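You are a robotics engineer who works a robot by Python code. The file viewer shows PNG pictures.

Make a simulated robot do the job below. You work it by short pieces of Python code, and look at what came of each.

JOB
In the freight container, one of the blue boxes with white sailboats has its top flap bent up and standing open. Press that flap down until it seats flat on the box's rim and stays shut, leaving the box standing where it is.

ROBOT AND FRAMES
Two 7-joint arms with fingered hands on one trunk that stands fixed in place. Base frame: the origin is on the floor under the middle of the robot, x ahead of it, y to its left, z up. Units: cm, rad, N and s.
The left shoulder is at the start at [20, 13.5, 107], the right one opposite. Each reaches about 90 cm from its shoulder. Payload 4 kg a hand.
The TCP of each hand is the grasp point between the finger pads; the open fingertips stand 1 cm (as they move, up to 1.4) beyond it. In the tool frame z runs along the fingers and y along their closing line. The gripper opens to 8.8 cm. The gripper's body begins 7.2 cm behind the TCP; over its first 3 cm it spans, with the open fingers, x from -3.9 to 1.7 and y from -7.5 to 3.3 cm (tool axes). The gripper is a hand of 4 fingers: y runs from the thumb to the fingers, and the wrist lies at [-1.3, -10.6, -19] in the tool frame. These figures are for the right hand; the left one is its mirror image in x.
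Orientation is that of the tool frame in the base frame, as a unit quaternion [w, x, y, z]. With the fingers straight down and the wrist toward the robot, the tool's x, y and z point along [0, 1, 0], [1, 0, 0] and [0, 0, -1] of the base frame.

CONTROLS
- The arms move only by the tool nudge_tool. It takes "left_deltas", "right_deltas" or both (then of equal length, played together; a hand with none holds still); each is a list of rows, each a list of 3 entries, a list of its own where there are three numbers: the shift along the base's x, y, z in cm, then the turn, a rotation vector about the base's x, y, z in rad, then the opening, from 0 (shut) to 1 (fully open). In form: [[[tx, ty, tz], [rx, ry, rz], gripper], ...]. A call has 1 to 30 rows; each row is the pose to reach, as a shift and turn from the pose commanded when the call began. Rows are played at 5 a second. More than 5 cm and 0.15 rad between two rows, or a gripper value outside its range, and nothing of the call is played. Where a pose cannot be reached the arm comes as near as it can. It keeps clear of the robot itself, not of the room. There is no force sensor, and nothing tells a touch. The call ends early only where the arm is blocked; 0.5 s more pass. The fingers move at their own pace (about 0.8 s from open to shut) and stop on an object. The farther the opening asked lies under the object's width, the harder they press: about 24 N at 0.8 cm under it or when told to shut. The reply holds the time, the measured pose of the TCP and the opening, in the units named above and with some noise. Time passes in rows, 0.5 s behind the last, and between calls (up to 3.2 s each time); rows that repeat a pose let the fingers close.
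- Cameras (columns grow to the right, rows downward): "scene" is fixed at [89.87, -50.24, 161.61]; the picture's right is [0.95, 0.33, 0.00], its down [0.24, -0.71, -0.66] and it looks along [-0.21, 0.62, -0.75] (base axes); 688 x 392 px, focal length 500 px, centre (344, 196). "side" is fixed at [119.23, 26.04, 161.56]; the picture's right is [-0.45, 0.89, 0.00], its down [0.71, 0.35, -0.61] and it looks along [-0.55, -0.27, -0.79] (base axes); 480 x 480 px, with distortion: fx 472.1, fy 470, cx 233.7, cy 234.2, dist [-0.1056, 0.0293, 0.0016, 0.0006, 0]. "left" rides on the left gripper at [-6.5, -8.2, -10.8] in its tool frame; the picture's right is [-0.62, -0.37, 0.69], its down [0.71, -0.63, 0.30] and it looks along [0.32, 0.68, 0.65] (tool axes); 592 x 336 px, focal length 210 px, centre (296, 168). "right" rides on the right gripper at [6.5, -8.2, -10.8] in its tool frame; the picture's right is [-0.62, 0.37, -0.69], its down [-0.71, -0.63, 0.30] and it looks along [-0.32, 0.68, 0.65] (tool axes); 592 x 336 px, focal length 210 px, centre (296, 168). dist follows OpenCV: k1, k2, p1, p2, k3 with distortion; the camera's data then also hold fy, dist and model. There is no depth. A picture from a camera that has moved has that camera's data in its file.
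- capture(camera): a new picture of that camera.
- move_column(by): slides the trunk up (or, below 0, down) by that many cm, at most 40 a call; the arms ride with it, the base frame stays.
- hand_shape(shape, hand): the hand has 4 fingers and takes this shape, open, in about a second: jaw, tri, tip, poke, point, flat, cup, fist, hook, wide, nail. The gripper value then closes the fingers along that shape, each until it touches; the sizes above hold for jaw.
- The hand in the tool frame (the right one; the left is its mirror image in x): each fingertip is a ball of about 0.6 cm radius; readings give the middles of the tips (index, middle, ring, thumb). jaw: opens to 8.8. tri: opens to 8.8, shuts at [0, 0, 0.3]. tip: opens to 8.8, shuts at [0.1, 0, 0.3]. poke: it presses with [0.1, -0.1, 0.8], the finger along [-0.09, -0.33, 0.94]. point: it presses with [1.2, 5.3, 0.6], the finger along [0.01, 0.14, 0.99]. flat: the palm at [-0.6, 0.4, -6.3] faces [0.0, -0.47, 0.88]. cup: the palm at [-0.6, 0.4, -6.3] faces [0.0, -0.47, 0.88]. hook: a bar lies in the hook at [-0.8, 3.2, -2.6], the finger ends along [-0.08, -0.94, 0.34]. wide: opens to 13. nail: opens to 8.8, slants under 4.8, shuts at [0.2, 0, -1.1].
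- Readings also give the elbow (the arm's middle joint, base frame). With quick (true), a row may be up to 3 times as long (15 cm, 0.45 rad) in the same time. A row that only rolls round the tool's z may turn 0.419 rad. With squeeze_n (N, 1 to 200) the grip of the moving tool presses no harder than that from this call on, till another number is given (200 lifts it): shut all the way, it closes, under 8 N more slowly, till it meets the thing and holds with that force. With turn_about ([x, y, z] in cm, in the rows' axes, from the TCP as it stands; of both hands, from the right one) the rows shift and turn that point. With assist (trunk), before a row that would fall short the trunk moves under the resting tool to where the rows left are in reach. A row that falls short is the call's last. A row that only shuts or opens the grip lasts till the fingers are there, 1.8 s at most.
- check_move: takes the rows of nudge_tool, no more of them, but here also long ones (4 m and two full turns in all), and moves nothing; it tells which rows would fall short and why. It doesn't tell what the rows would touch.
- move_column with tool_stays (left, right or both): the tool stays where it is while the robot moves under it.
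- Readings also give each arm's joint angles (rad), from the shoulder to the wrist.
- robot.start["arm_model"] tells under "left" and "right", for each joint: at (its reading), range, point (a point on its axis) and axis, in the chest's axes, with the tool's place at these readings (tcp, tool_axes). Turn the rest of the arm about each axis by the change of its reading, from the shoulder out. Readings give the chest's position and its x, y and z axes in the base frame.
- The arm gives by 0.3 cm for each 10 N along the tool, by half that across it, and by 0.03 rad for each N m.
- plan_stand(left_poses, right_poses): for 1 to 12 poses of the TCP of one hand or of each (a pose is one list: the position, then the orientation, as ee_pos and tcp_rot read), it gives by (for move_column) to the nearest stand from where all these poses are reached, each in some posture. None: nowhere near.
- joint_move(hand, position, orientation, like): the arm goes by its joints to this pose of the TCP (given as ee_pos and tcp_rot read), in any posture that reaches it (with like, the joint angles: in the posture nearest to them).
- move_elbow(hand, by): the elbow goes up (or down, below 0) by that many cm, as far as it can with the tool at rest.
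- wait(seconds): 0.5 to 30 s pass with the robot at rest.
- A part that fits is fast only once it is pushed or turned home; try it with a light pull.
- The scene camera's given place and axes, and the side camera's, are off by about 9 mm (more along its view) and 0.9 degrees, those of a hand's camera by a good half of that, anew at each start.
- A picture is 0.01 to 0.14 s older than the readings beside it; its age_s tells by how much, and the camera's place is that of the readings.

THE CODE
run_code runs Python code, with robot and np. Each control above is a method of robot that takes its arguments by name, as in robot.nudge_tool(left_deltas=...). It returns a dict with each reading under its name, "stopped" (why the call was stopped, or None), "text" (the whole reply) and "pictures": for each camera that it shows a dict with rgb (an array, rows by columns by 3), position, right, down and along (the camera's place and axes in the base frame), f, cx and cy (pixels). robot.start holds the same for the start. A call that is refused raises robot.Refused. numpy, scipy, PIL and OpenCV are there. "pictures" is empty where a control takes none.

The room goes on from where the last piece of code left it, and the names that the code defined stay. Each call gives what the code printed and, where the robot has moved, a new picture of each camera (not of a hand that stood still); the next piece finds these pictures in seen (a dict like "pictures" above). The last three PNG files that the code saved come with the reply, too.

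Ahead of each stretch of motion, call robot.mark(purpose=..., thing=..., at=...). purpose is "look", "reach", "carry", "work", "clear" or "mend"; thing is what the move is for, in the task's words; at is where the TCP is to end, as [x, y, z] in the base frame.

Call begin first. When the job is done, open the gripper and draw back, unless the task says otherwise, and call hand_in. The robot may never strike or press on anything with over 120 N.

Request:
begin()

```text
The code runs in /workdir/runs/start0.
time: 0.0
left_ee_pos: [58.58, 25.45, 110.75]
left_tcp_rot: [0.0, 0.707, 0.707, -0.001]
left_grip_width: 8.75
left_shape: jaw
left_fingertips: [[-0.53, 5.0, 0.22], [0.98, 5.02, 0.25], [2.28, 4.94, -0.04], [-0.01, -4.94, 0.06]]
left_joint angles: [0.375, -0.059, -0.065, 2.175, 0.562, 0.496, -0.867]
left_elbow: [21.24, 14.51, 143.11]
right_ee_pos: [56.33, -29.98, 101.5]
right_tcp_rot: [0.0, 0.707, 0.708, 0.0]
right_grip_width: 8.76
right_shape: jaw
right_fingertips: [[0.49, 4.91, 0.25], [-0.91, 5.0, 0.34], [-2.29, 4.94, -0.01], [-0.08, -4.97, 0.11]]
right_joint angles: [1.206, 0.133, 0.634, 2.325, 1.047, 0.311, -1.548]
right_elbow: [24.9, -19.95, 142.54]
trunk travel left (down, up): [-52.5, 24.5]
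chest position: [20.17, -0.07, 107.03]
chest axes: [[1.0, -0.0002, -0.0012], [0.0002, 1.0, 0.0001], [0.0012, -0.0001, 1.0]]
at 0 s; pictures: scene, right, left, side
```

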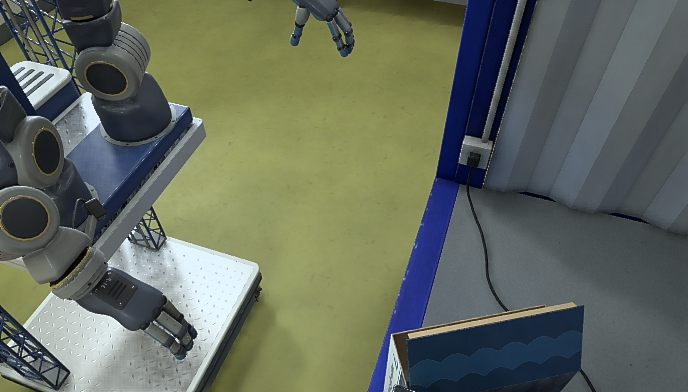

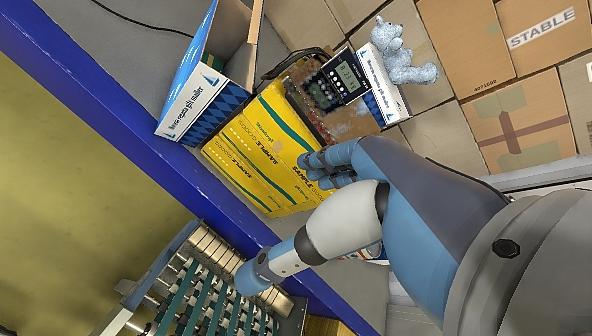

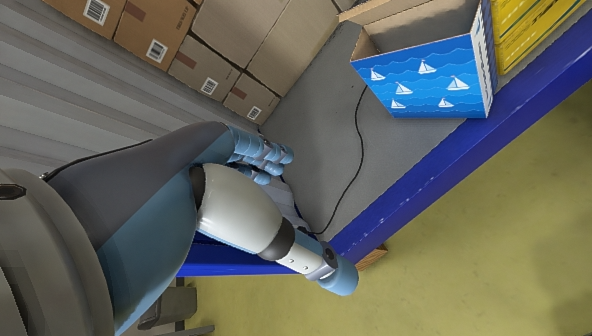

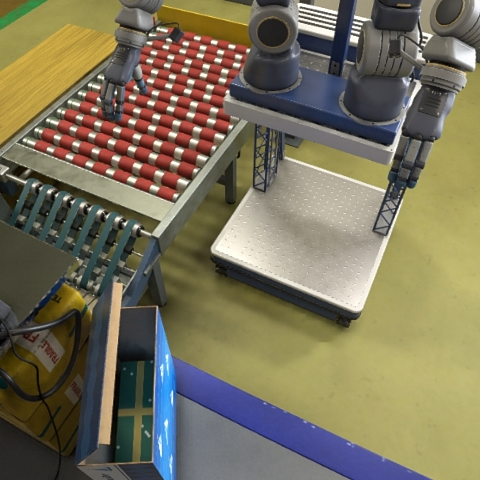

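```python
from PIL import Image
import cv2
P=robot.start['pictures']
print(robot.start.keys())
for k,v in P.items():
    print(k,{a:(b if a!='rgb' else b.shape) for a,b in v.items()})
def save(img,name,crop=None,s=3):
    im=Image.fromarray(img)
    if crop: im=im.crop(crop)
    im=im.resize((int(im.width*s),int(im.height*s)),Image.LANCZOS); im.save(name)
save(P['side']['rgb'],'side.png',(0,240,240,480),5)
save(P['left']['rgb'],'left.png',(310,0,592,160),5)
save(P['right']['rgb'],'right.png',(130,0,460,230),4)
print(robot.start['arm_model'])
```

```text
dict_keys(['stopped', 'text', 'time', 'left_ee_pos', 'left_tcp_rot', 'left_grip_width', 'left_shape', 'left_fingertips', 'left_joint angles', 'left_elbow', 'right_ee_pos', 'right_tcp_rot', 'right_grip_width', 'right_shape', 'right_fingertips', 'right_joint angles', 'right_elbow', 'trunk travel left (down, up)', 'chest position', 'chest axes', 'pictures', 'arm_model'])
scene {'position': array([ 89.87, -50.24, 161.61]), 'right': array([0.9457, 0.325 , 0.    ]), 'down': array([ 0.2442, -0.7106, -0.6598]), 'along': array([-0.2144,  0.624 , -0.7514]), 'f': 500.5, 'cx': 344.0, 'cy': 196.0, 'age_s': 0.029, 'rgb': (392, 688, 3)}
right {'position': array([ 48.27, -23.58, 112.41]), 'right': array([ 0.3686, -0.6203,  0.6923]), 'down': array([-0.631 , -0.7139, -0.3038]), 'along': array([ 0.6826, -0.3249, -0.6545]), 'f': 210.3, 'cx': 296.0, 'cy': 168.0, 'age_s': 0.025, 'rgb': (336, 592, 3)}
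left {'position': array([ 50.46,  18.89, 121.5 ]), 'right': array([-0.3697, -0.6188, -0.6931]), 'down': array([-0.6298,  0.7154, -0.3029]), 'along': array([ 0.6832,  0.3245, -0.6541]), 'f': 210.3, 'cx': 296.0, 'cy': 168.0, 'age_s': 0.034, 'rgb': (336, 592, 3)}
side {'position': array([119.23,  26.04, 161.56]), 'right': array([-0.448,  0.894,  0.   ]), 'down': array([ 0.7063,  0.354 , -0.613 ]), 'along': array([-0.5481, -0.2746, -0.7901]), 'f': 472.1, 'cx': 233.7, 'cy': 234.2, 'fy': 470.0, 'dist': array([-0.1056,  0.0293,  0.0016,  0.0006,  0.    ]), 'model': 'radial', 'age_s': 0.018, 'rgb': (480, 480, 3)}
{'left': {'at': [0.37594, -0.05986, -0.0637, 2.17468, 0.56165, 0.49532, -0.86725], 'range': [[-2.16421, 2.16421], [-1.46608, 2.05949], [-2.56563, 2.56563], [0.03491, 2.56563], [-2.86234, 2.86234], [-2.00713, 2.00713], [-3.00197, 3.00197]], 'point': [[-0.11, 13.51, -14.95], [-0.12, 13.51, 0.05], [-0.74, 13.27, 10.84], [1.17, 14.29, 36.25], [10.83, 18.82, 34.13], [27.69, 26.7, 22.9], [31.91, 26.7, 17.31]], 'axis': [[-0.0012, 0.0001, 1.0], [-0.3672, 0.9301, -0.0005], [0.0568, 0.0219, -0.9981], [-0.4256, 0.9049, -0.0044], [-0.7757, -0.3623, 0.5168], [-0.6084, 0.647, -0.4596], [-0.6027, 0.0, 0.798]], 'slides': [False, False, False, False, False, False, False], 'tcp': [38.3, 25.44, 3.93], 'tool_axes': [[0.0001, 1.0, 0.0], [1.0, -0.0001, 0.0011], [0.0011, 0.0, -1.0]]}, 'right': {'at': [1.20532, 0.13212, 0.63303, 2.32425, 1.04755, 0.31067, -1.54811], 'range': [[-2.16421, 2.16421], [-1.46608, 2.05949], [-2.56563, 2.56563], [0.03491, 2.56563], [-2.86234, 2.86234], [-2.00713, 2.00713], [-3.00197, 3.00197]], 'point': [[-0.11, -13.49, -14.95], [-0.12, -13.49, 0.05], [0.37, -14.82, 10.77], [4.64, -19.91, 35.39], [12.81, -24.72, 30.08], [25.41, -31.38, 13.67], [29.64, -31.38, 8.08]],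 'axis': [[0.0012, -0.0001, -1.0], [0.934, 0.3573, 0.001], [0.046, -0.123, 0.9913], [0.5434, 0.8358, 0.0785], [0.5798, -0.3061, -0.7551], [0.7973, 0.0227, 0.6031], [0.6033, -0.0005, -0.7975]], 'slides': [False, False, False, False, False, False, False], 'tcp': [36.04, -30.13, -5.29], 'tool_axes': [[0.0003, 1.0, -0.0003], [1.0, -0.0003, 0.0018], [0.0018, -0.0003, -1.0]]}}
at 0 s; pictures: side.png, left.png, right.png
```

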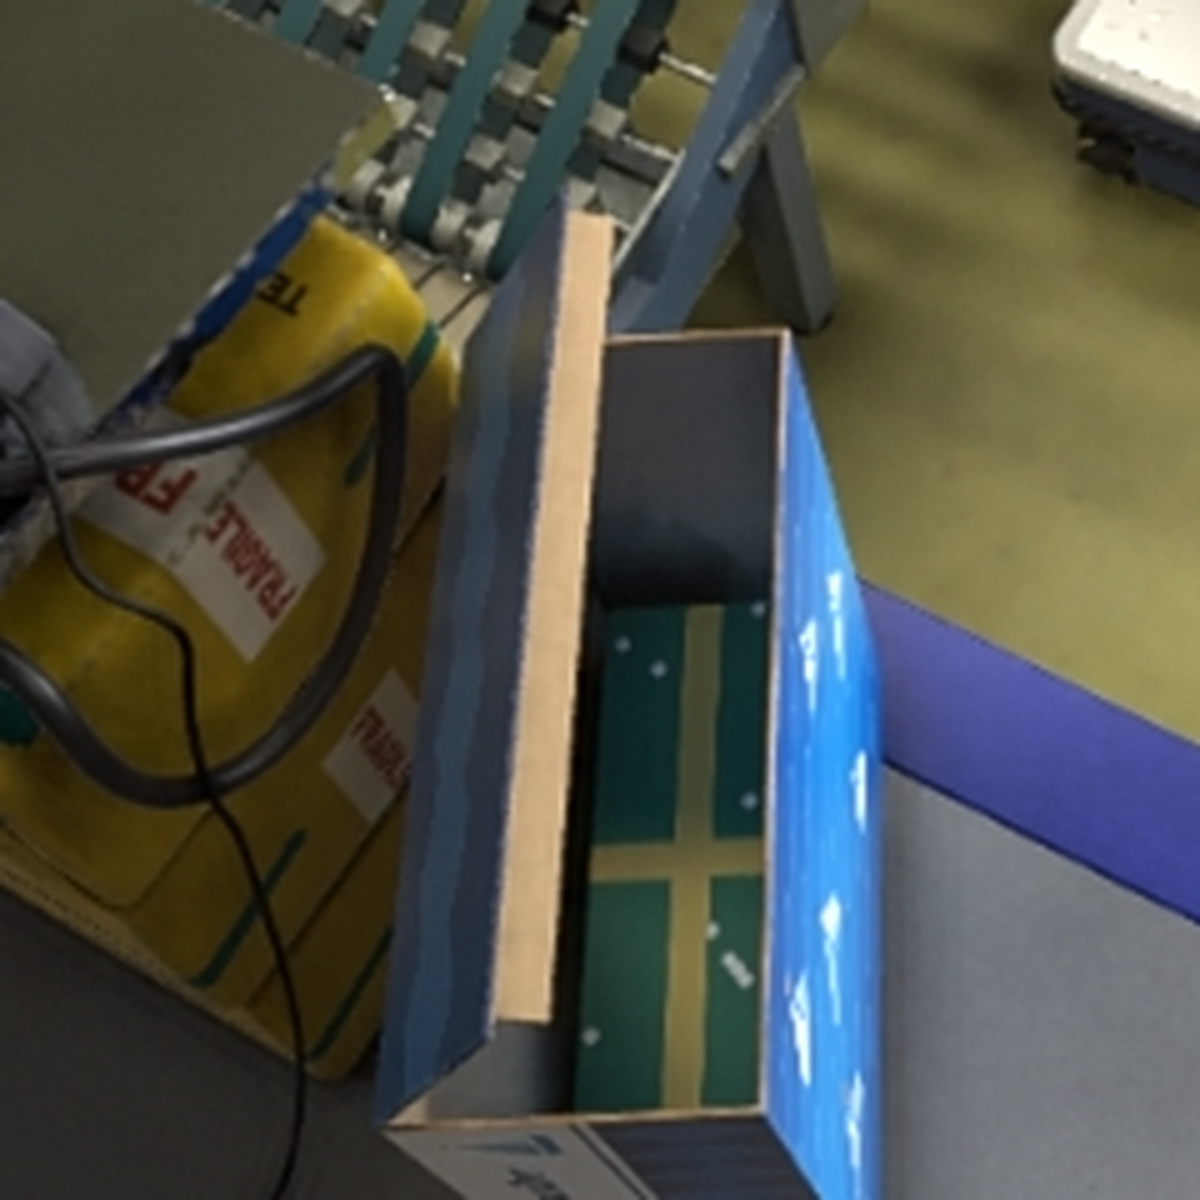

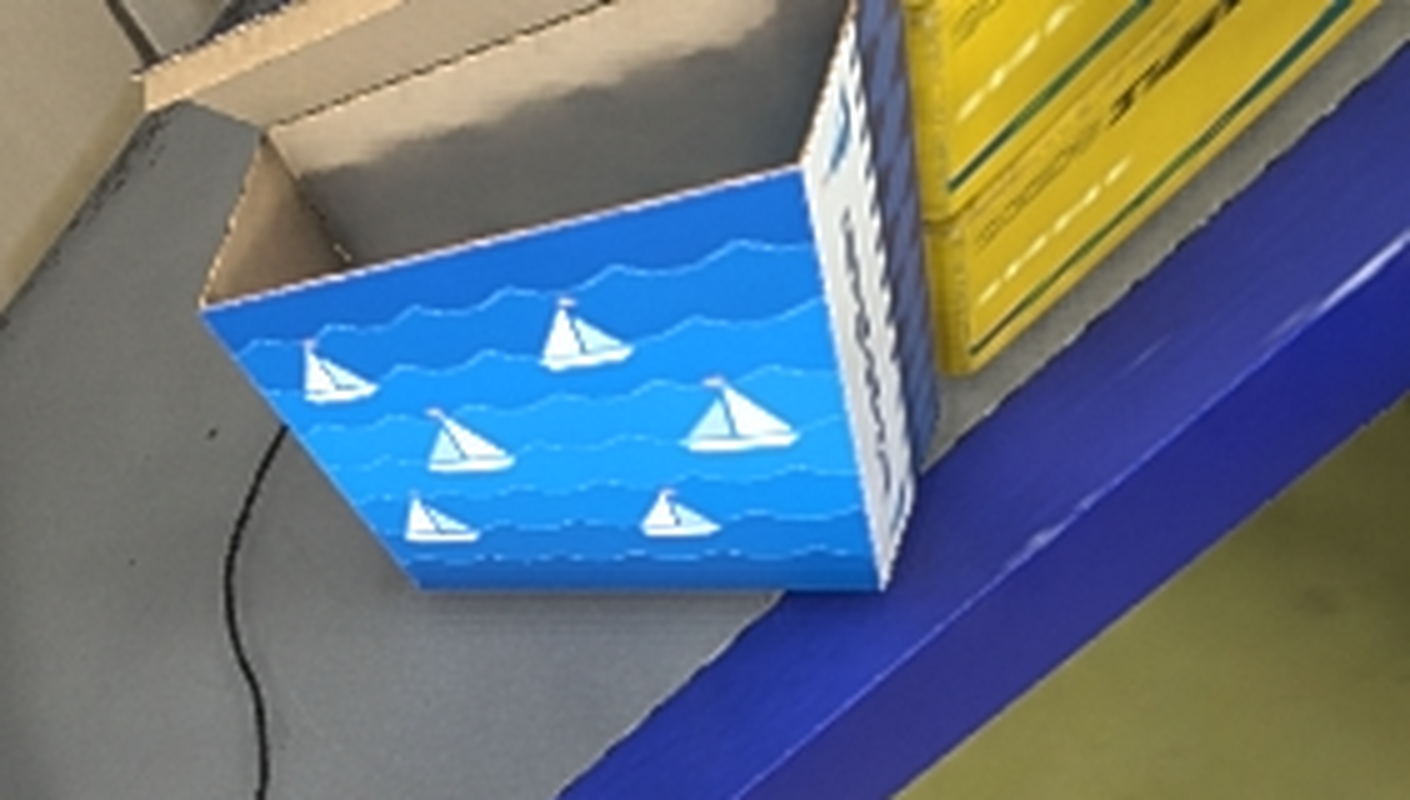

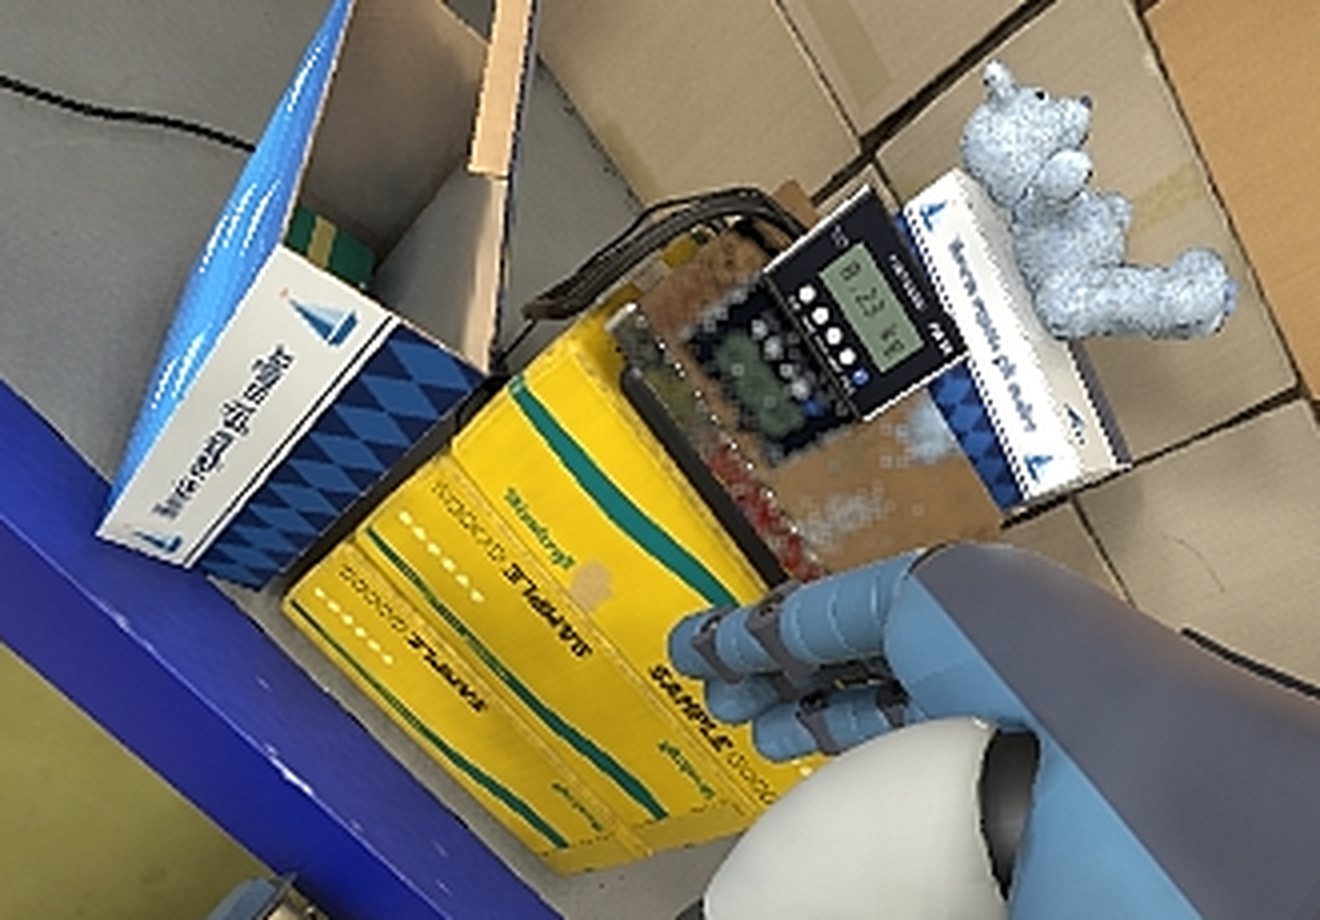

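```python
def grid(img,name,crop,s=6,step=10):
    from PIL import ImageDraw
    im=Image.fromarray(img).crop(crop)
    im=im.resize((im.width*s,im.height*s),Image.BICUBIC)
    d=ImageDraw.Draw(im)
    x0,y0,x1,y1=crop
    for x in range((x0//step+1)*step,x1,step):
        X=(x-x0+0.5)*s; d.line([(X,0),(X,8)],fill=(255,0,0)); d.text((X+2,8),str(x),fill=(255,0,0))
        for y in range((y0//step+1)*step,y1,step):
            Y=(y-y0+0.5)*s; d.ellipse([X-1,Y-1,X+1,Y+1],fill=(255,0,0))
    for y in range((y0//step+1)*step,y1,step):
        Y=(y-y0+0.5)*s; d.line([(0,Y),(8,Y)],fill=(255,0,0)); d.text((10,Y-5),str(y),fill=(255,0,0))
    im.save(name)
grid(P['scene']['rgb'],'a.png',(370,280,610,392),6)
grid(P['right']['rgb'],'b.png',(140,0,290,160),8)
grid(P['left']['rgb'],'c.png',(325,0,515,130),7)
```

```text
at 0 s; pictures: a.png, b.png, c.png
```

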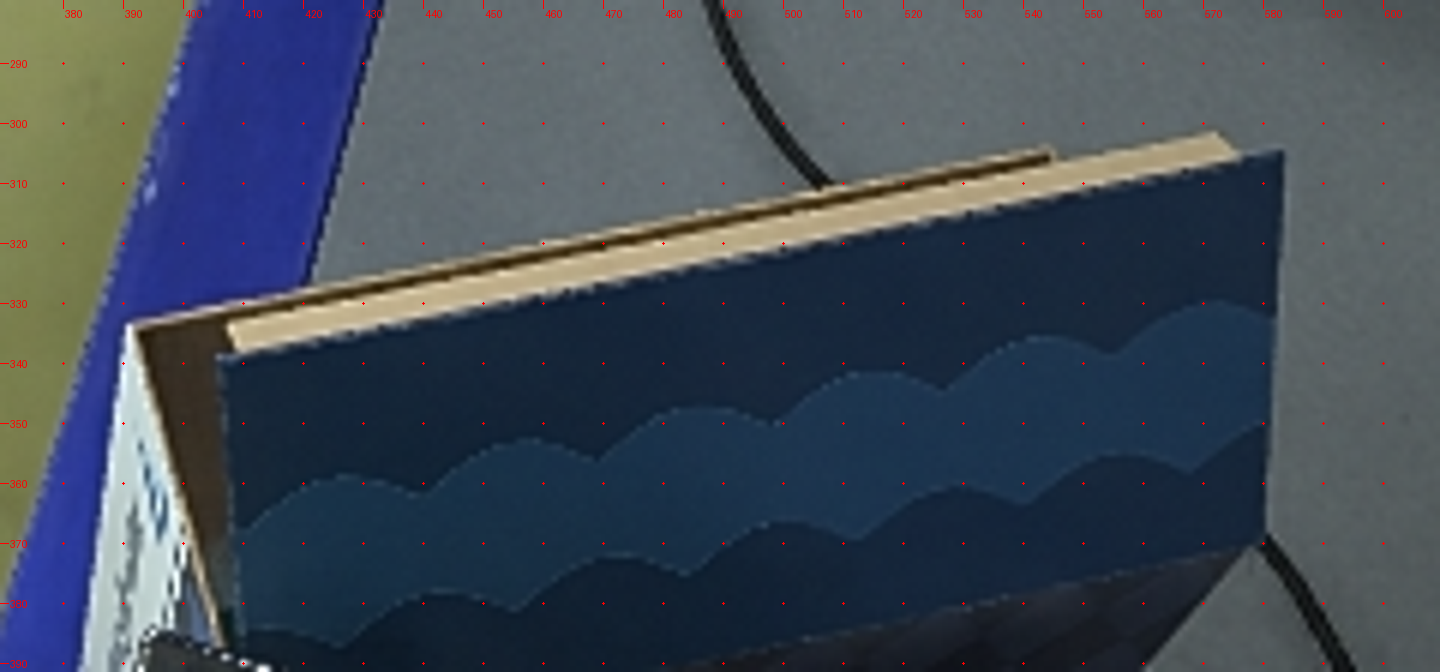

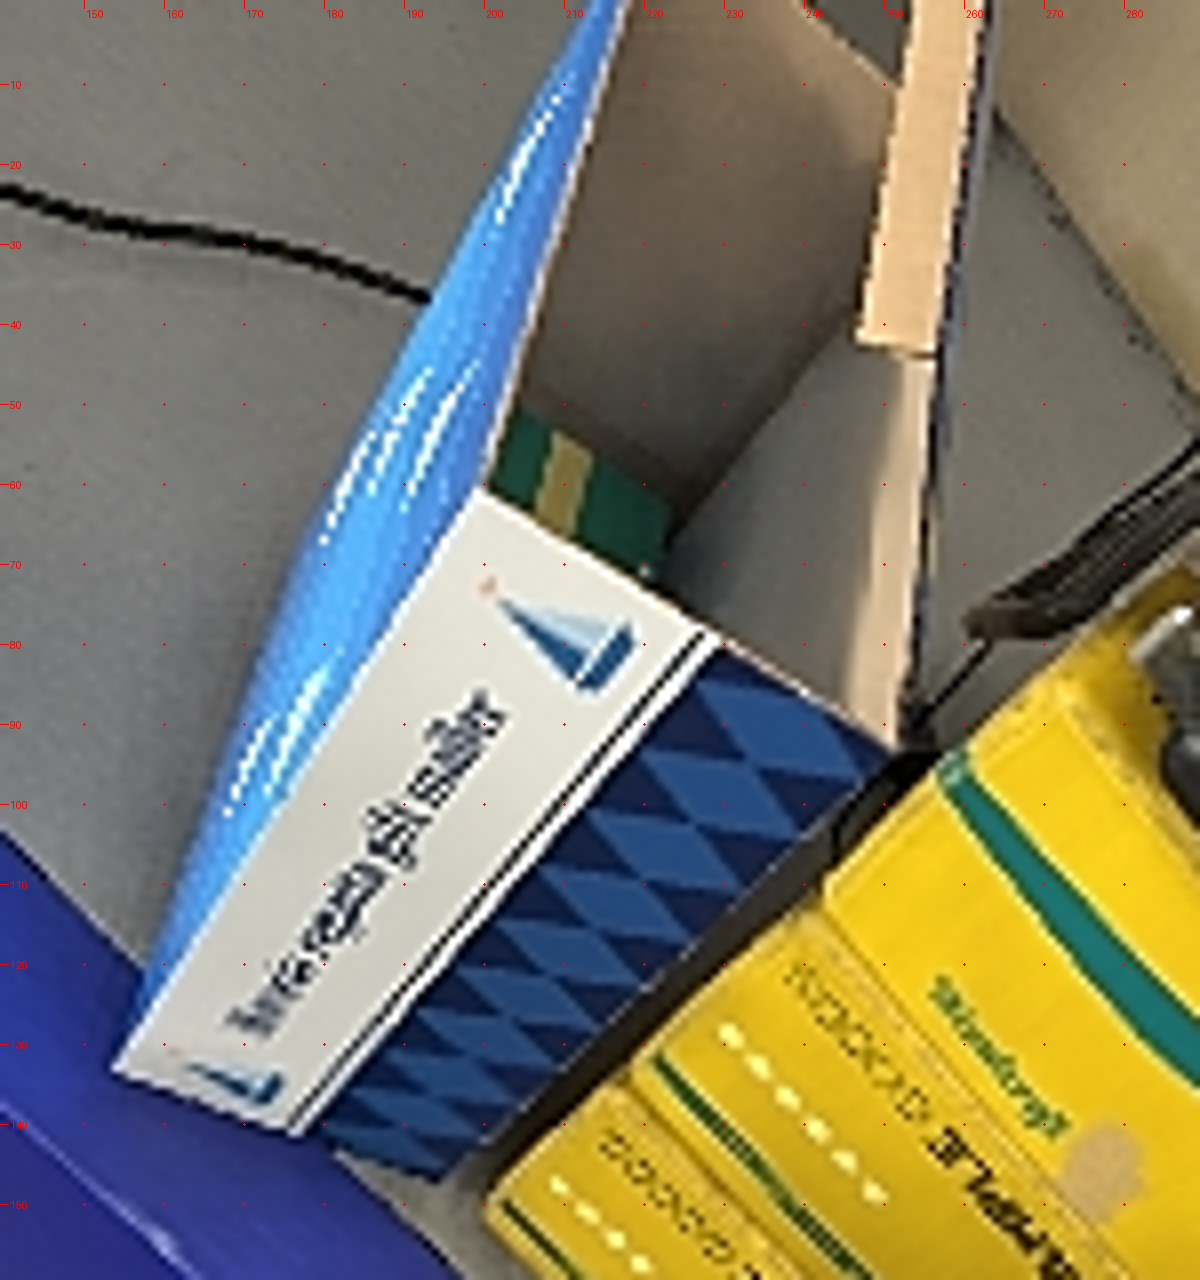

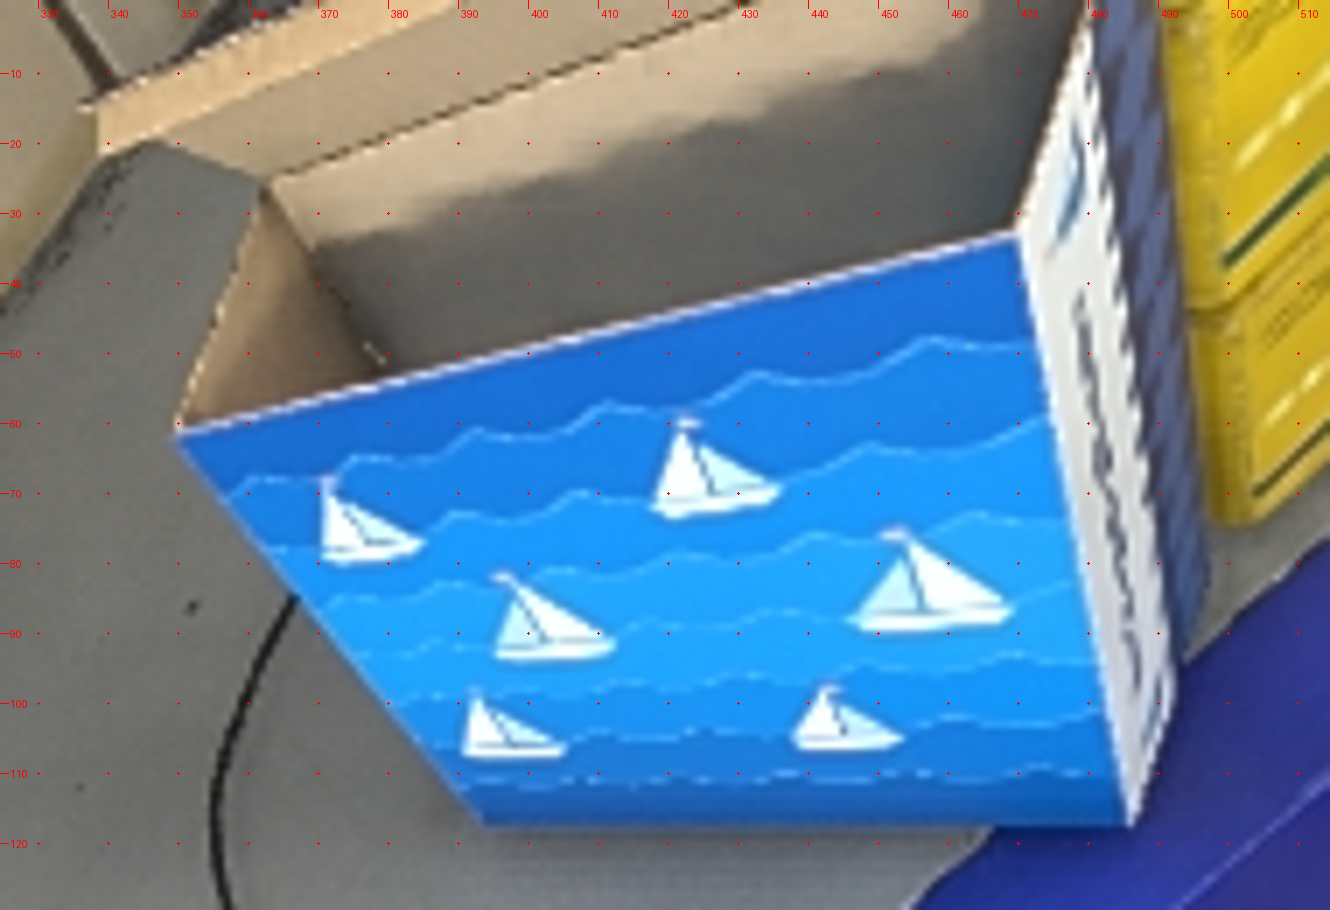

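```python
grid(P['side']['rgb'],'a.png',(60,265,200,385),9)
grid(P['side']['rgb'],'b.png',(60,400,200,480),9)
```

```text
at 0 s; pictures: a.png, b.png
```

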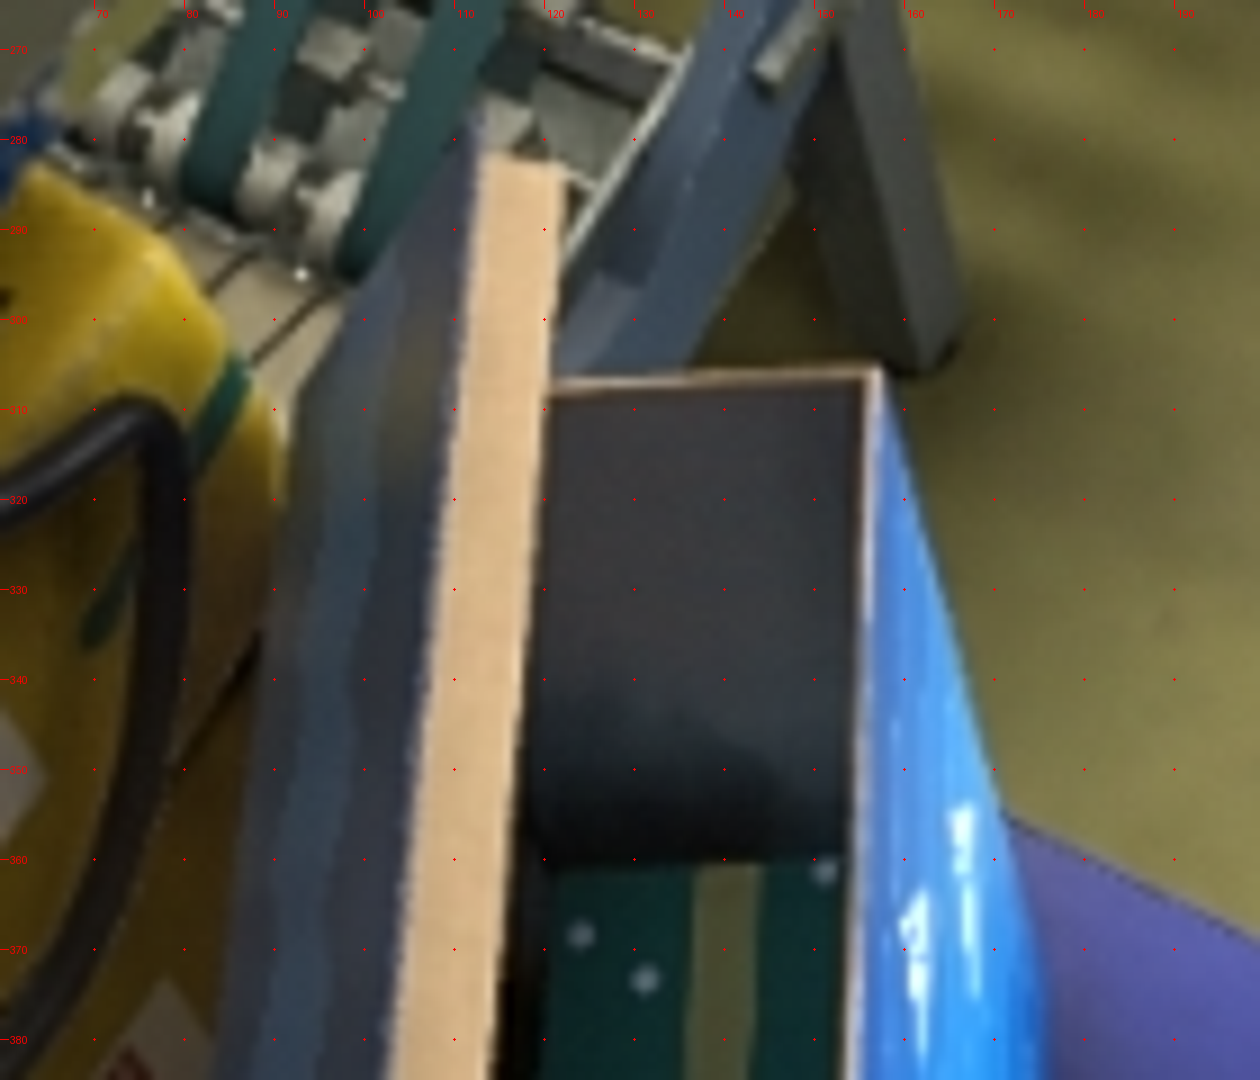

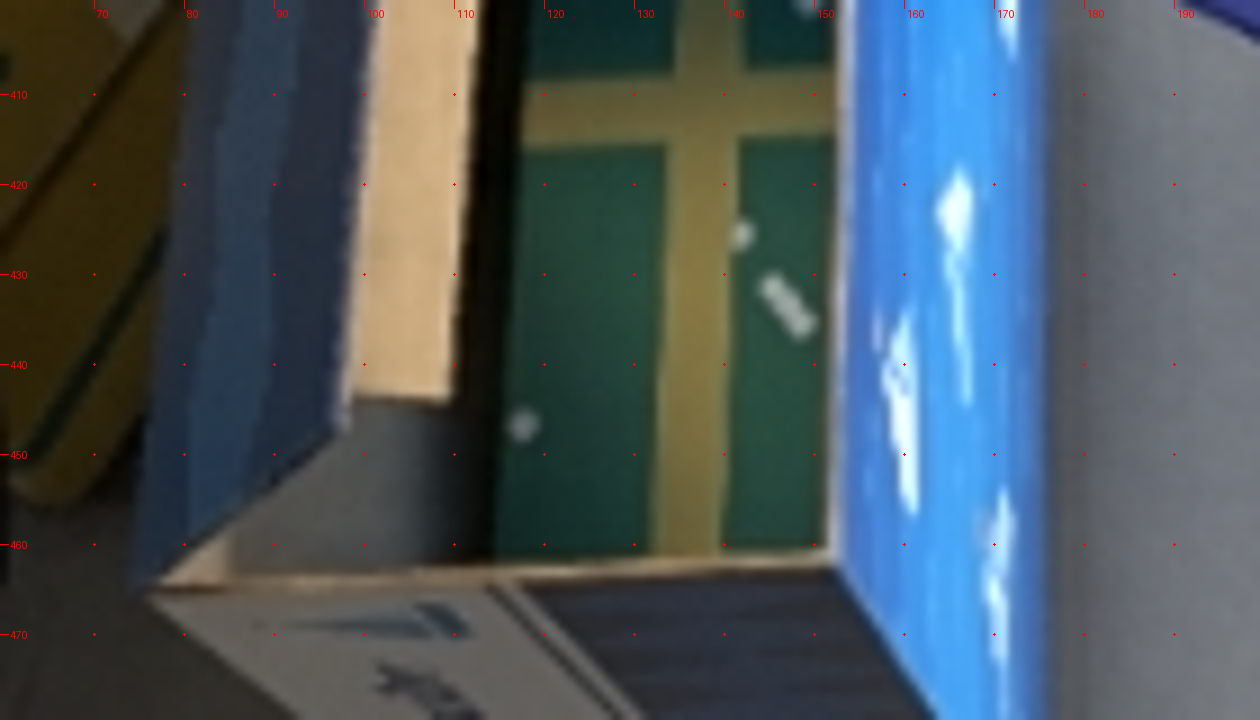

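```python
from scipy.optimize import least_squares
from scipy.spatial.transform import Rotation as Rot
def proj(c,X,dp=np.zeros(6)):
    X=np.atleast_2d(X).astype(float)
    R=np.array([c['right'],c['down'],c['along']])
    R=R@Rot.from_rotvec(dp[3:]).as_matrix().T
    q=(X-c['position']-dp[:3])@R.T
    x=q[:,0]/q[:,2]; y=q[:,1]/q[:,2]
    if 'dist' in c:
        k1,k2,p1,p2,k3=c['dist']; r2=x*x+y*y; k=1+k1*r2+k2*r2**2+k3*r2**3
        x,y=x*k+2*p1*x*y+p2*(r2+2*x*x), y*k+p1*(r2+2*y*y)+2*p2*x*y
    return np.stack([c['f']*x+c['cx'],c.get('fy',c['f'])*y+c['cy']],1)
obs={
'FN':{'scene':(391,333.5),'right':(199.3,60.3),'left':(470,32.3),'side':(157.3,305.3)},
'FF':{'scene':(544.5,304.3),'left':(349.3,61.3),'side':(152.7,462.5)},
'HN':{'right':(252,93.5),'side':(92.5,308.5)},
'HF':{'scene':(580.3,369),'left':(361.5,25.8),'side':(75.5,465.3)},
'TN':{'scene':(405.5,338.5),'side':(112.8,277)},
'TF':{'scene':(583.3,304.5),'side':(97.5,447),'left':(335.7,14.5)},
'LN':{'scene':(407,332.5),'side':(122.3,283),'right':(246.8,42.3)},
'LF':{'scene':(572,301.3),'side':(109.5,444),'left':(338.7,22)},
'BFN':{'right':(153.5,133.3),'left':(486,117.7)},
}
def tri(o,cams=P,dps=None):
    f=lambda X: np.concatenate([proj(cams[k],X,(dps[k] if dps else np.zeros(6)))[0]-np.array(v) for k,v in o.items()])
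    r=least_squares(f,[90,-10,90]); return r.x,np.abs(r.fun).max()
for k,o in obs.items(): 
    x,e=tri(o); print(k,x.round(1),round(e,1))
obs['BFF']={'left':(393.5,117.3)}; obs['BHN']={'right':(194,147.5)}
def model(p):
    x,y,z,yaw,L,W,H,th,Wf,lip,ins,la=p
    u=np.array([np.cos(yaw),np.sin(yaw),0]); v=np.array([-np.sin(yaw),np.cos(yaw),0]); w=np.array([0,0,1.])
    HN=np.array([x,y,z]); d=np.cos(th)*v+np.sin(th)*w; n=np.cos(th-la)*v+np.sin(th-la)*w
    return {'HN':HN,'HF':HN+L*u,'FN':HN+W*v,'FF':HN+L*u+W*v,'TN':HN+Wf*d,'TF':HN+L*u+Wf*d,
     'LN':HN+ins*u+(Wf-0.4)*d+lip*n,'LF':HN+(L-ins)*u+(Wf-.4)*d+lip*n,'BFN':HN+W*v-H*w,'BFF':HN+W*v+L*u-H*w,'BHN':HN-H*w,'BHF':HN+L*u-H*w}
cams=['scene','side','left','right']
def res(q):
    m=model(q[:12]); r=[]
    for i,c in enumerate(cams):
        dp=q[12+6*i:18+6*i]; s=1 if i<2 else .55
        r+=list(dp[:3]/(0.6*s))+list(dp[3:]/(0.01*s))
        for k,o in obs.items():
            if c in o: r+=list((proj(P[c],m[k],dp)[0]+[-0.5,-0.5]-o[c])/0.7)
    return np.array(r)
r=least_squares(res,np.r_[80,-15,90,.4,28,12,28,1.2,12,2,1,1.57,np.zeros(24)])
q0=r.x; print(q0[:12].round(3), np.abs(r.fun).max()); print(q0[12:].reshape(4,6).round(3))
print(np.sqrt(np.diag(np.linalg.inv(r.jac.T@r.jac)))[:12].round(3))
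M=model(q0[:12]); 
for k,v in M.items(): print(k,v.round(1))
DP={c:q0[12+6*i:18+6*i] for i,c in enumerate(cams)}
```

```text
FN [84.3 -9.1 77.2] 2.0
FF [110.3   6.3  77.3] 1.0
HN [ 90.7 -20.6  77. ] 0.2
HF [116.8  -4.7  77.6] 1.5
TN [ 87.7 -14.5  88.9] 0.1
TF [113.4   0.6  88.7] 1.1
LN [ 87.4 -13.2  87.2] 3.5
LF [112.1   1.5  87.4] 1.2
BFN [84.9 -9.  38.8] 0.5
[ 90.75  -20.522  77.032   0.533  30.071  12.917  37.188   1.055  12.943
   1.936   0.721   1.578] 1.6056505078928975
[[ 0.295 -0.676  0.002 -0.001  0.006  0.004]
 [ 0.078 -0.294 -0.613 -0.003  0.002  0.   ]
 [ 0.073  0.057 -0.041 -0.009  0.001 -0.001]
 [-0.186  0.236  0.226 -0.005  0.001  0.004]]
[0.369 0.312 0.458 0.005 0.193 0.116 0.469 0.008 0.163 0.096 0.068 0.066]
HN [ 90.8 -20.5  77. ]
HF [116.7  -5.3  77. ]
FN [84.2 -9.4 77. ]
FF [110.1   5.9  77. ]
TN [ 87.5 -15.   88.3]
TF [113.4   0.2  88.3]
LN [ 87.4 -13.4  87. ]
LF [112.    1.2  87. ]
BFN [84.2 -9.4 39.8]
BFF [110.1   5.9  39.8]
BHN [ 90.8 -20.5  39.8]
BHF [116.7  -5.3  39.8]
at 0 s; pictures: none, as the robot has not moved
```

```python
grid(P['right']['rgb'],'a.png',(250,0,450,170),6)
grid(P['side']['rgb'],'b.png',(0,200,130,420),5)
grid(P['left']['rgb'],'c.png',(460,0,592,130),6)
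```

```text
at 0 s; pictures: a.png, b.png, c.png
```

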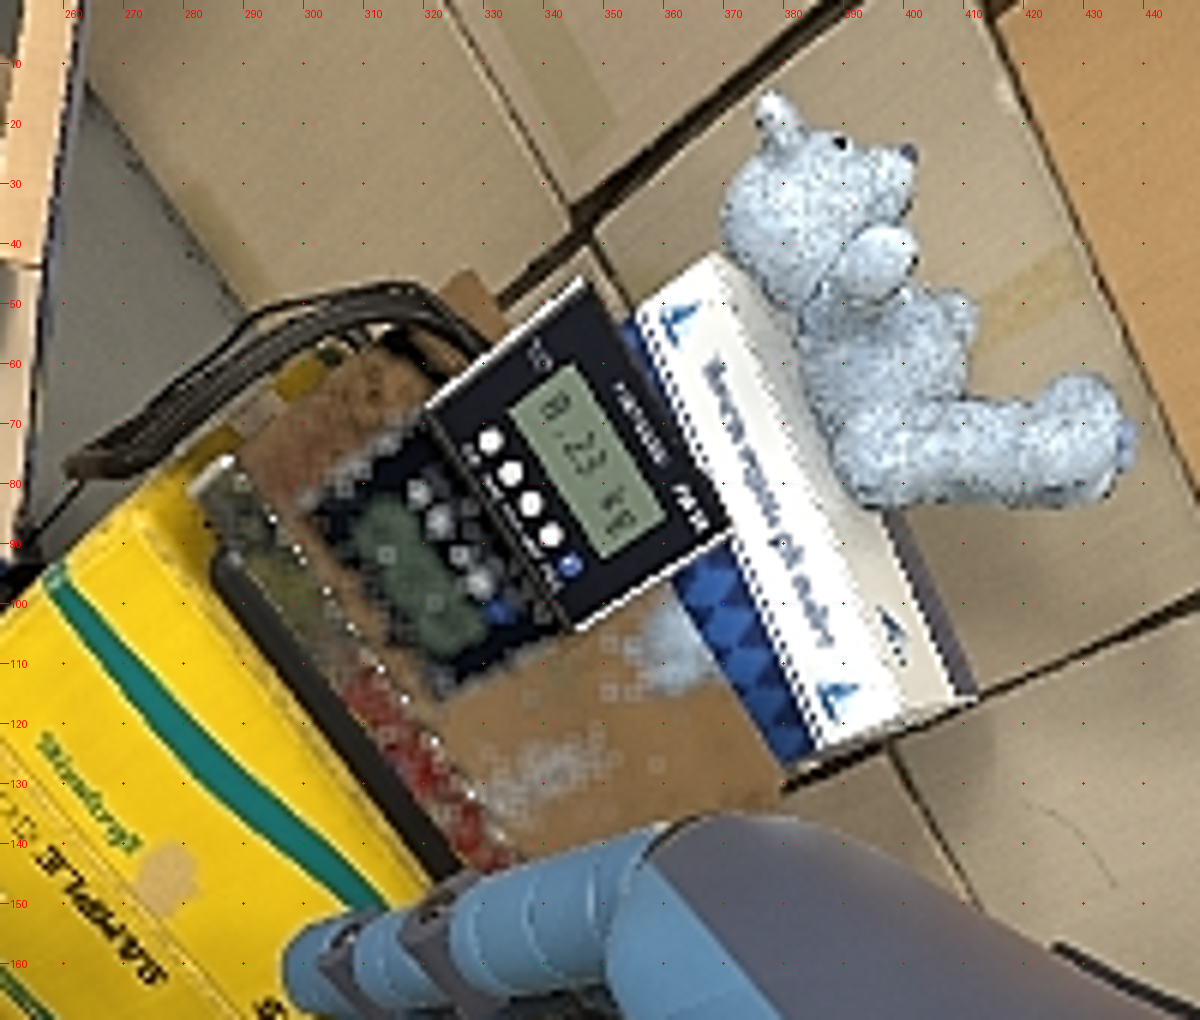

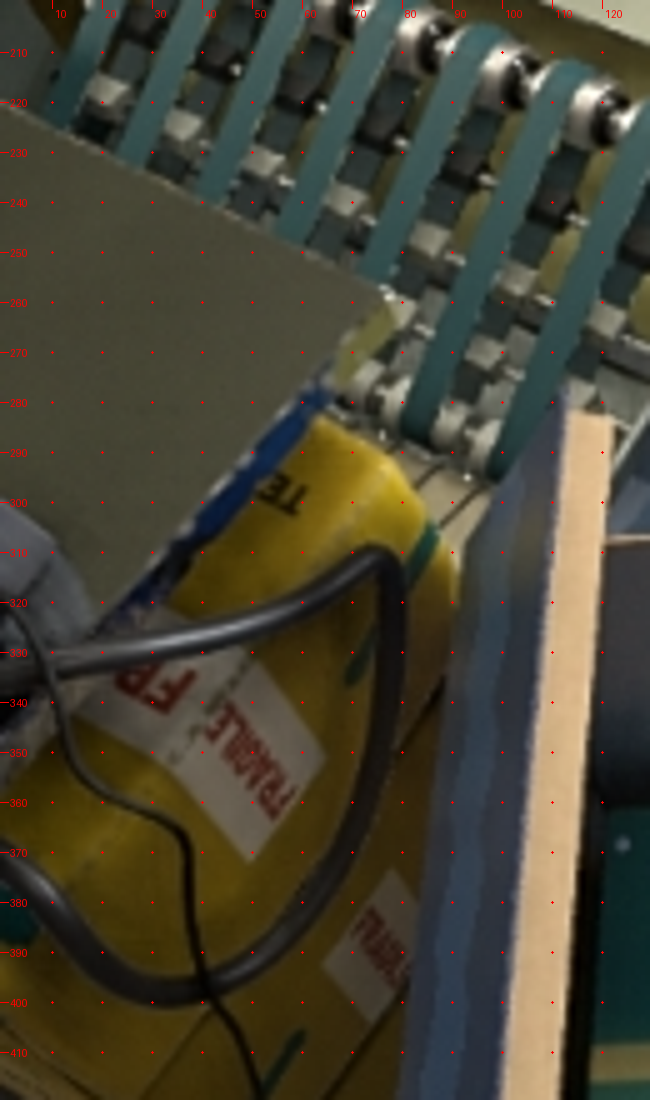

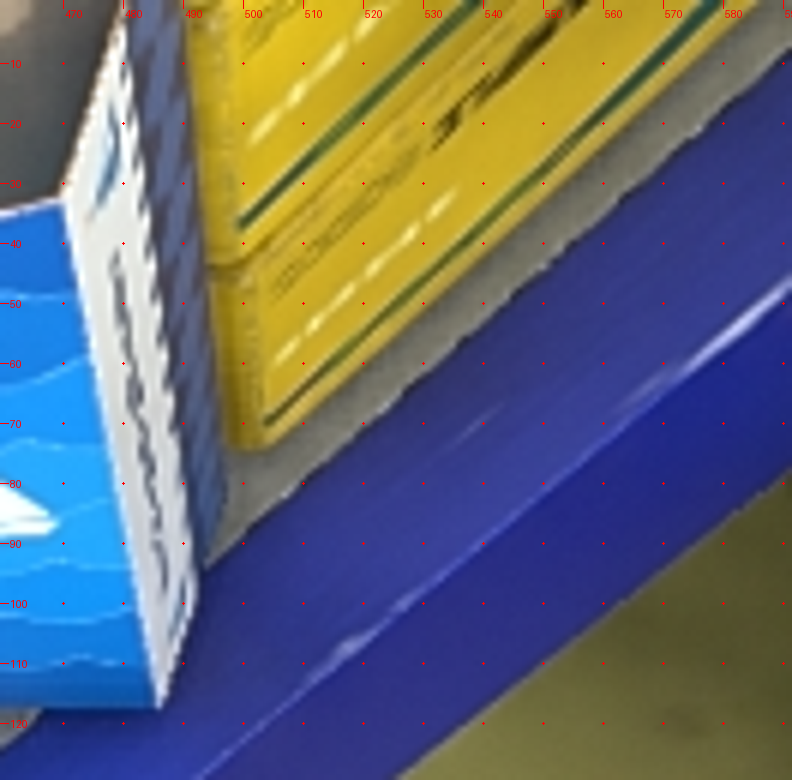

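```python
for n,o in {'scale corner':{'right':(288,76),'side':(77,257),'scene':(394,386)},'loop':{'right':(261,77),'side':(76,310)},'loop2':{'right':(261,77),'side':(70,355)}}.items():
    x,e=tri(o,P,DP); print(n,x.round(1),round(e,1))
def ray(c,px):
    d=c['along']+c['right']*(px[0]-c['cx'])/c['f']+c['down']*(px[1]-c['cy'])/c['f']; return d/np.linalg.norm(d)
for px in [(320,67),(346,46),(377,15),(369,42),(315,47)]:
    d=ray(P['right'],px); print(px,[ (P['right']['position']+d*(x-48.27)/d[0]).round(1) for x in (100,110,120)])
yaw=q0[3]; u=np.array([np.cos(yaw),np.sin(yaw),0]); v=np.array([-np.sin(yaw),np.cos(yaw),0]); w=np.array([0,0,1.])
def Rtool(yaw_,tilt,roll=0):
    R0=np.array([[0,1,0],[1,0,0],[0,0,-1.]]).T
    return Rot.from_rotvec([0,0,yaw_])*Rot.from_rotvec([roll,0,0])*Rot.from_rotvec([0,-tilt,0])*Rot.from_matrix(R0)
def quat(R): x=R.as_quat(); return [x[3],x[0],x[1],x[2]]
def fromq(q): return Rot.from_quat([q[1],q[2],q[3],q[0]])
S=robot.start
p0=np.array(S['right_ee_pos']); R0=fromq(S['right_tcp_rot'])
def tipc(th,rho,off=0.8,s=14): 
    d=np.cos(th)*v+np.sin(th)*w; n=-np.sin(th)*v+np.cos(th)*w
    return M['HN']+s*u+rho*d+off*n
for tilt in (0.2,0.33,0.45):
  for yw in (yaw,0.3):
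    R=Rtool(yw,tilt)
    rows=[[list(tipc(th,rho,off)-p0),list((R*R0.inv()).as_rotvec()),0] for th,rho,off in [(1.055,11.8,4),(1.055,11.8,.8),(.6,10.8,.8),(0,10.5,.3)]]
    print(tilt,yw,R.apply([0,0,1]).round(2),robot.check_move(right_deltas=rows)['text'])
```

```text
scale corner [ 87.6 -23.1  89.6] 1.0
loop [ 93.7 -20.2  81. ] 6.2
loop2 [100.6 -18.9  75.6] 2.9
(320, 67) [array([100. , -26.2,  90.8]), array([110. , -26.8,  86.6]), array([120. , -27.3,  82.4])]
(346, 46) [array([100. , -26.2,  98.1]), array([110. , -26.7,  95.4]), array([120. , -27.3,  92.6])]
(377, 15) [array([100. , -25.4, 105.7]), array([110. , -25.7, 104.4]), array([120. , -26.1, 103.1])]
(369, 42) [array([100. , -28.5, 102.3]), array([110. , -29.4, 100.4]), array([120. , -30.4,  98.4])]
(315, 47) [array([100. , -22.2,  92.4]), array([110. , -21.9,  88.5]), array([120. , -21.6,  84.7])]
0.2 0.5325600422145755 [ 0.17  0.1  -0.98] right hand would fall short: row 1 (row 1: the arm is stretched; short by 1.9 cm and 0.017 rad; another posture of the arm reaches the last pose; with assist the robot looks for a place from which the rows are in reach)
right fingertips at the last pose, as now bent (base frame): [[101.2, -1.6, 78.2], [102.0, -2.8, 78.1], [102.7, -4.0, 78.4], [93.1, -7.0, 76.3]]
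0.2 0.3 [ 0.19  0.06 -0.98] every row is in reach
right fingertips at the last pose, as now bent (base frame): [[101.8, -2.6, 78.2], [102.3, -3.9, 78.1], [102.7, -5.3, 78.4], [92.6, -6.0, 76.3]]
0.33 0.5325600422145755 [ 0.28  0.16 -0.95] every row is in reach
right fingertips at the last pose, as now bent (base frame): [[101.1, -1.7, 78.8], [101.9, -2.9, 78.8], [102.5, -4.1, 79.1], [93.3, -6.9, 75.7]]
0.33 0.3 [ 0.31  0.1  -0.95] every row is in reach
right fingertips at the last pose, as now bent (base frame): [[101.7, -2.7, 78.8], [102.2, -4.0, 78.8], [102.5, -5.3, 79.1], [92.8, -5.9, 75.7]]
0.45 0.5325600422145755 [ 0.37  0.22 -0.9 ] every row is in reach
right fingertips at the last pose, as now bent (base frame): [[100.9, -1.8, 79.4], [101.8, -3.0, 79.3], [102.4, -4.2, 79.6], [93.5, -6.8, 75.2]]
0.45 0.3 [ 0.42  0.13 -0.9 ] every row is in reach
right fingertips at the last pose, as now bent (base frame): [[101.5, -2.7, 79.4], [102.0, -4.0, 79.3], [102.3, -5.4, 79.6], [93.0, -5.8, 75.2]]
at 0 s; pictures: scene, side
```

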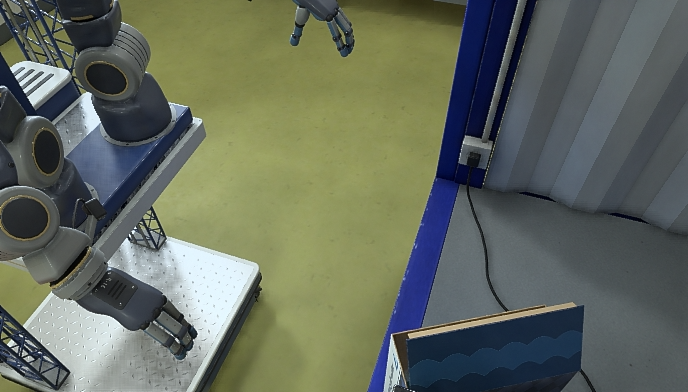

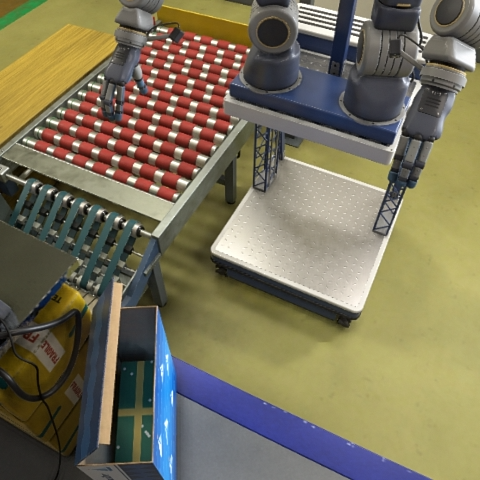

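```python
Rw=Rtool(0.35,0.33)
ball=np.array([0.1,-0.1,0.8])-0.6*np.array([-0.09,-0.33,0.94])
pre=tipc(1.055,12.6,4.2)-Rw.apply(ball)
print(pre)
robot.mark(purpose='reach',thing='top flap of the blue sailboat box',at=[float(a) for a in pre])
r=robot.hand_shape(shape='poke',hand='right'); print(r['text'])
p0=np.array(r['right_ee_pos']); R0=fromq(r['right_tcp_rot'])
def bez(ps,t):
    ps=[np.array(p,float) for p in ps]
    while len(ps)>1: ps=[a*(1-t)+b*t for a,b in zip(ps[:-1],ps[1:])]
    return ps[0]
N=18; rows=[]
rv=(Rw*R0.inv()).as_rotvec()
for i in range(1,N+1):
    t=i/N; s=t*t*(3-2*t)
    p=bez([p0,[72,-20,102],[99,-12,101],pre],s)
    rows.append([[float(a) for a in p-p0],[float(a) for a in rv*min(1,s*1.15)],1.0]); print(p.round(1))
print(robot.check_move(right_deltas=rows)['text'])
```

```text
[101.40473539 -11.40943779  90.25603718]
time: 1.6
left_ee_pos: [58.62, 25.46, 110.76]
left_tcp_rot: [0.0, 0.707, 0.707, -0.001]
left_grip_width: 8.75
left_shape: jaw
left_fingertips: [[-0.53, 5.0, 0.22], [0.98, 5.02, 0.25], [2.28, 4.94, -0.04], [-0.01, -4.94, 0.06]]
left_joint angles: [0.375, -0.058, -0.063, 2.173, 0.559, 0.496, -0.864]
left_elbow: [21.38, 14.34, 143.33]
right_ee_pos: [56.33, -29.96, 101.51]
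right_tcp_rot: [-0.001, 0.707, 0.708, -0.001]
right_grip_width: 0.0
right_shape: poke
right_fingertips: [[0.19, 0.54, 0.43], [-0.76, -0.21, -3.79], [-2.14, -0.52, -4.4], [0.95, 0.18, -3.21]]
right_joint angles: [1.204, 0.131, 0.632, 2.323, 1.044, 0.311, -1.543]
right_elbow: [24.9, -19.95, 142.54]
trunk travel left (down, up): [-52.5, 24.5]
chest position: [20.17, -0.07, 107.03]
chest axes: [[1.0, 0.0, -0.0011], [0.0, 1.0, 0.0001], [0.0011, -0.0001, 1.0]]
[ 56.8 -29.7 101.5]
[ 58.  -28.9 101.6]
[ 60.  -27.8 101.6]
[ 62.7 -26.3 101.6]
[ 66.2 -24.6 101.6]
[ 70.2 -22.7 101.4]
[ 74.6 -20.8 101.2]
[ 79.2 -18.9 100.7]
[ 83.8 -17.2 100.1]
[ 88.2 -15.6  99.2]
[ 92.  -14.3  98.1]
[ 95.2 -13.3  96.8]
[ 97.7 -12.5  95.4]
[ 99.4 -12.   93.9]
[100.5 -11.7  92.5]
[101.1 -11.5  91.3]
[101.3 -11.4  90.5]
[101.4 -11.4  90.3]
every row is in reach
right fingertips at the last pose, as now bent (base frame): [[101.8, -11.2, 90.2], [100.1, -12.9, 93.9], [100.1, -14.2, 94.3], [100.1, -11.0, 93.5]]
at 2 s; pictures: scene, right, side
```

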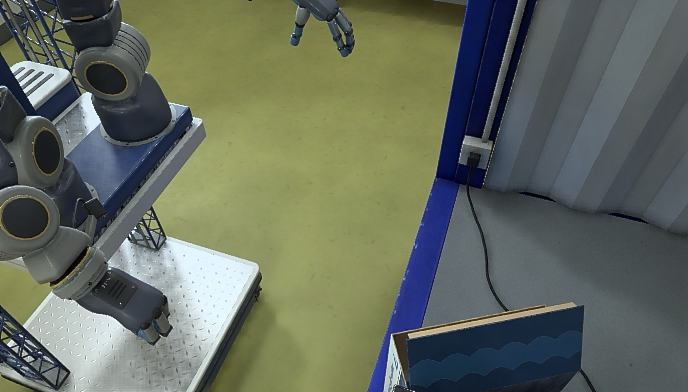

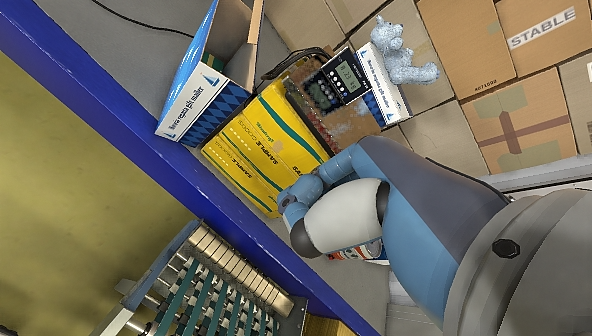

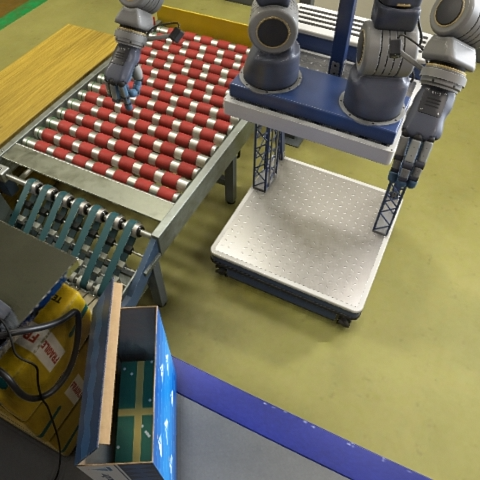

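```python
r=robot.nudge_tool(right_deltas=rows); print(r['text'])
```

```text
Traceback (most recent call last):
  File "code8", line 2, in <module>
    r=robot.nudge_tool(right_deltas=rows); print(r['text'])
Refused: row 8 steps farther than a row can; nothing moved
at 2 s; pictures: scene, side
```

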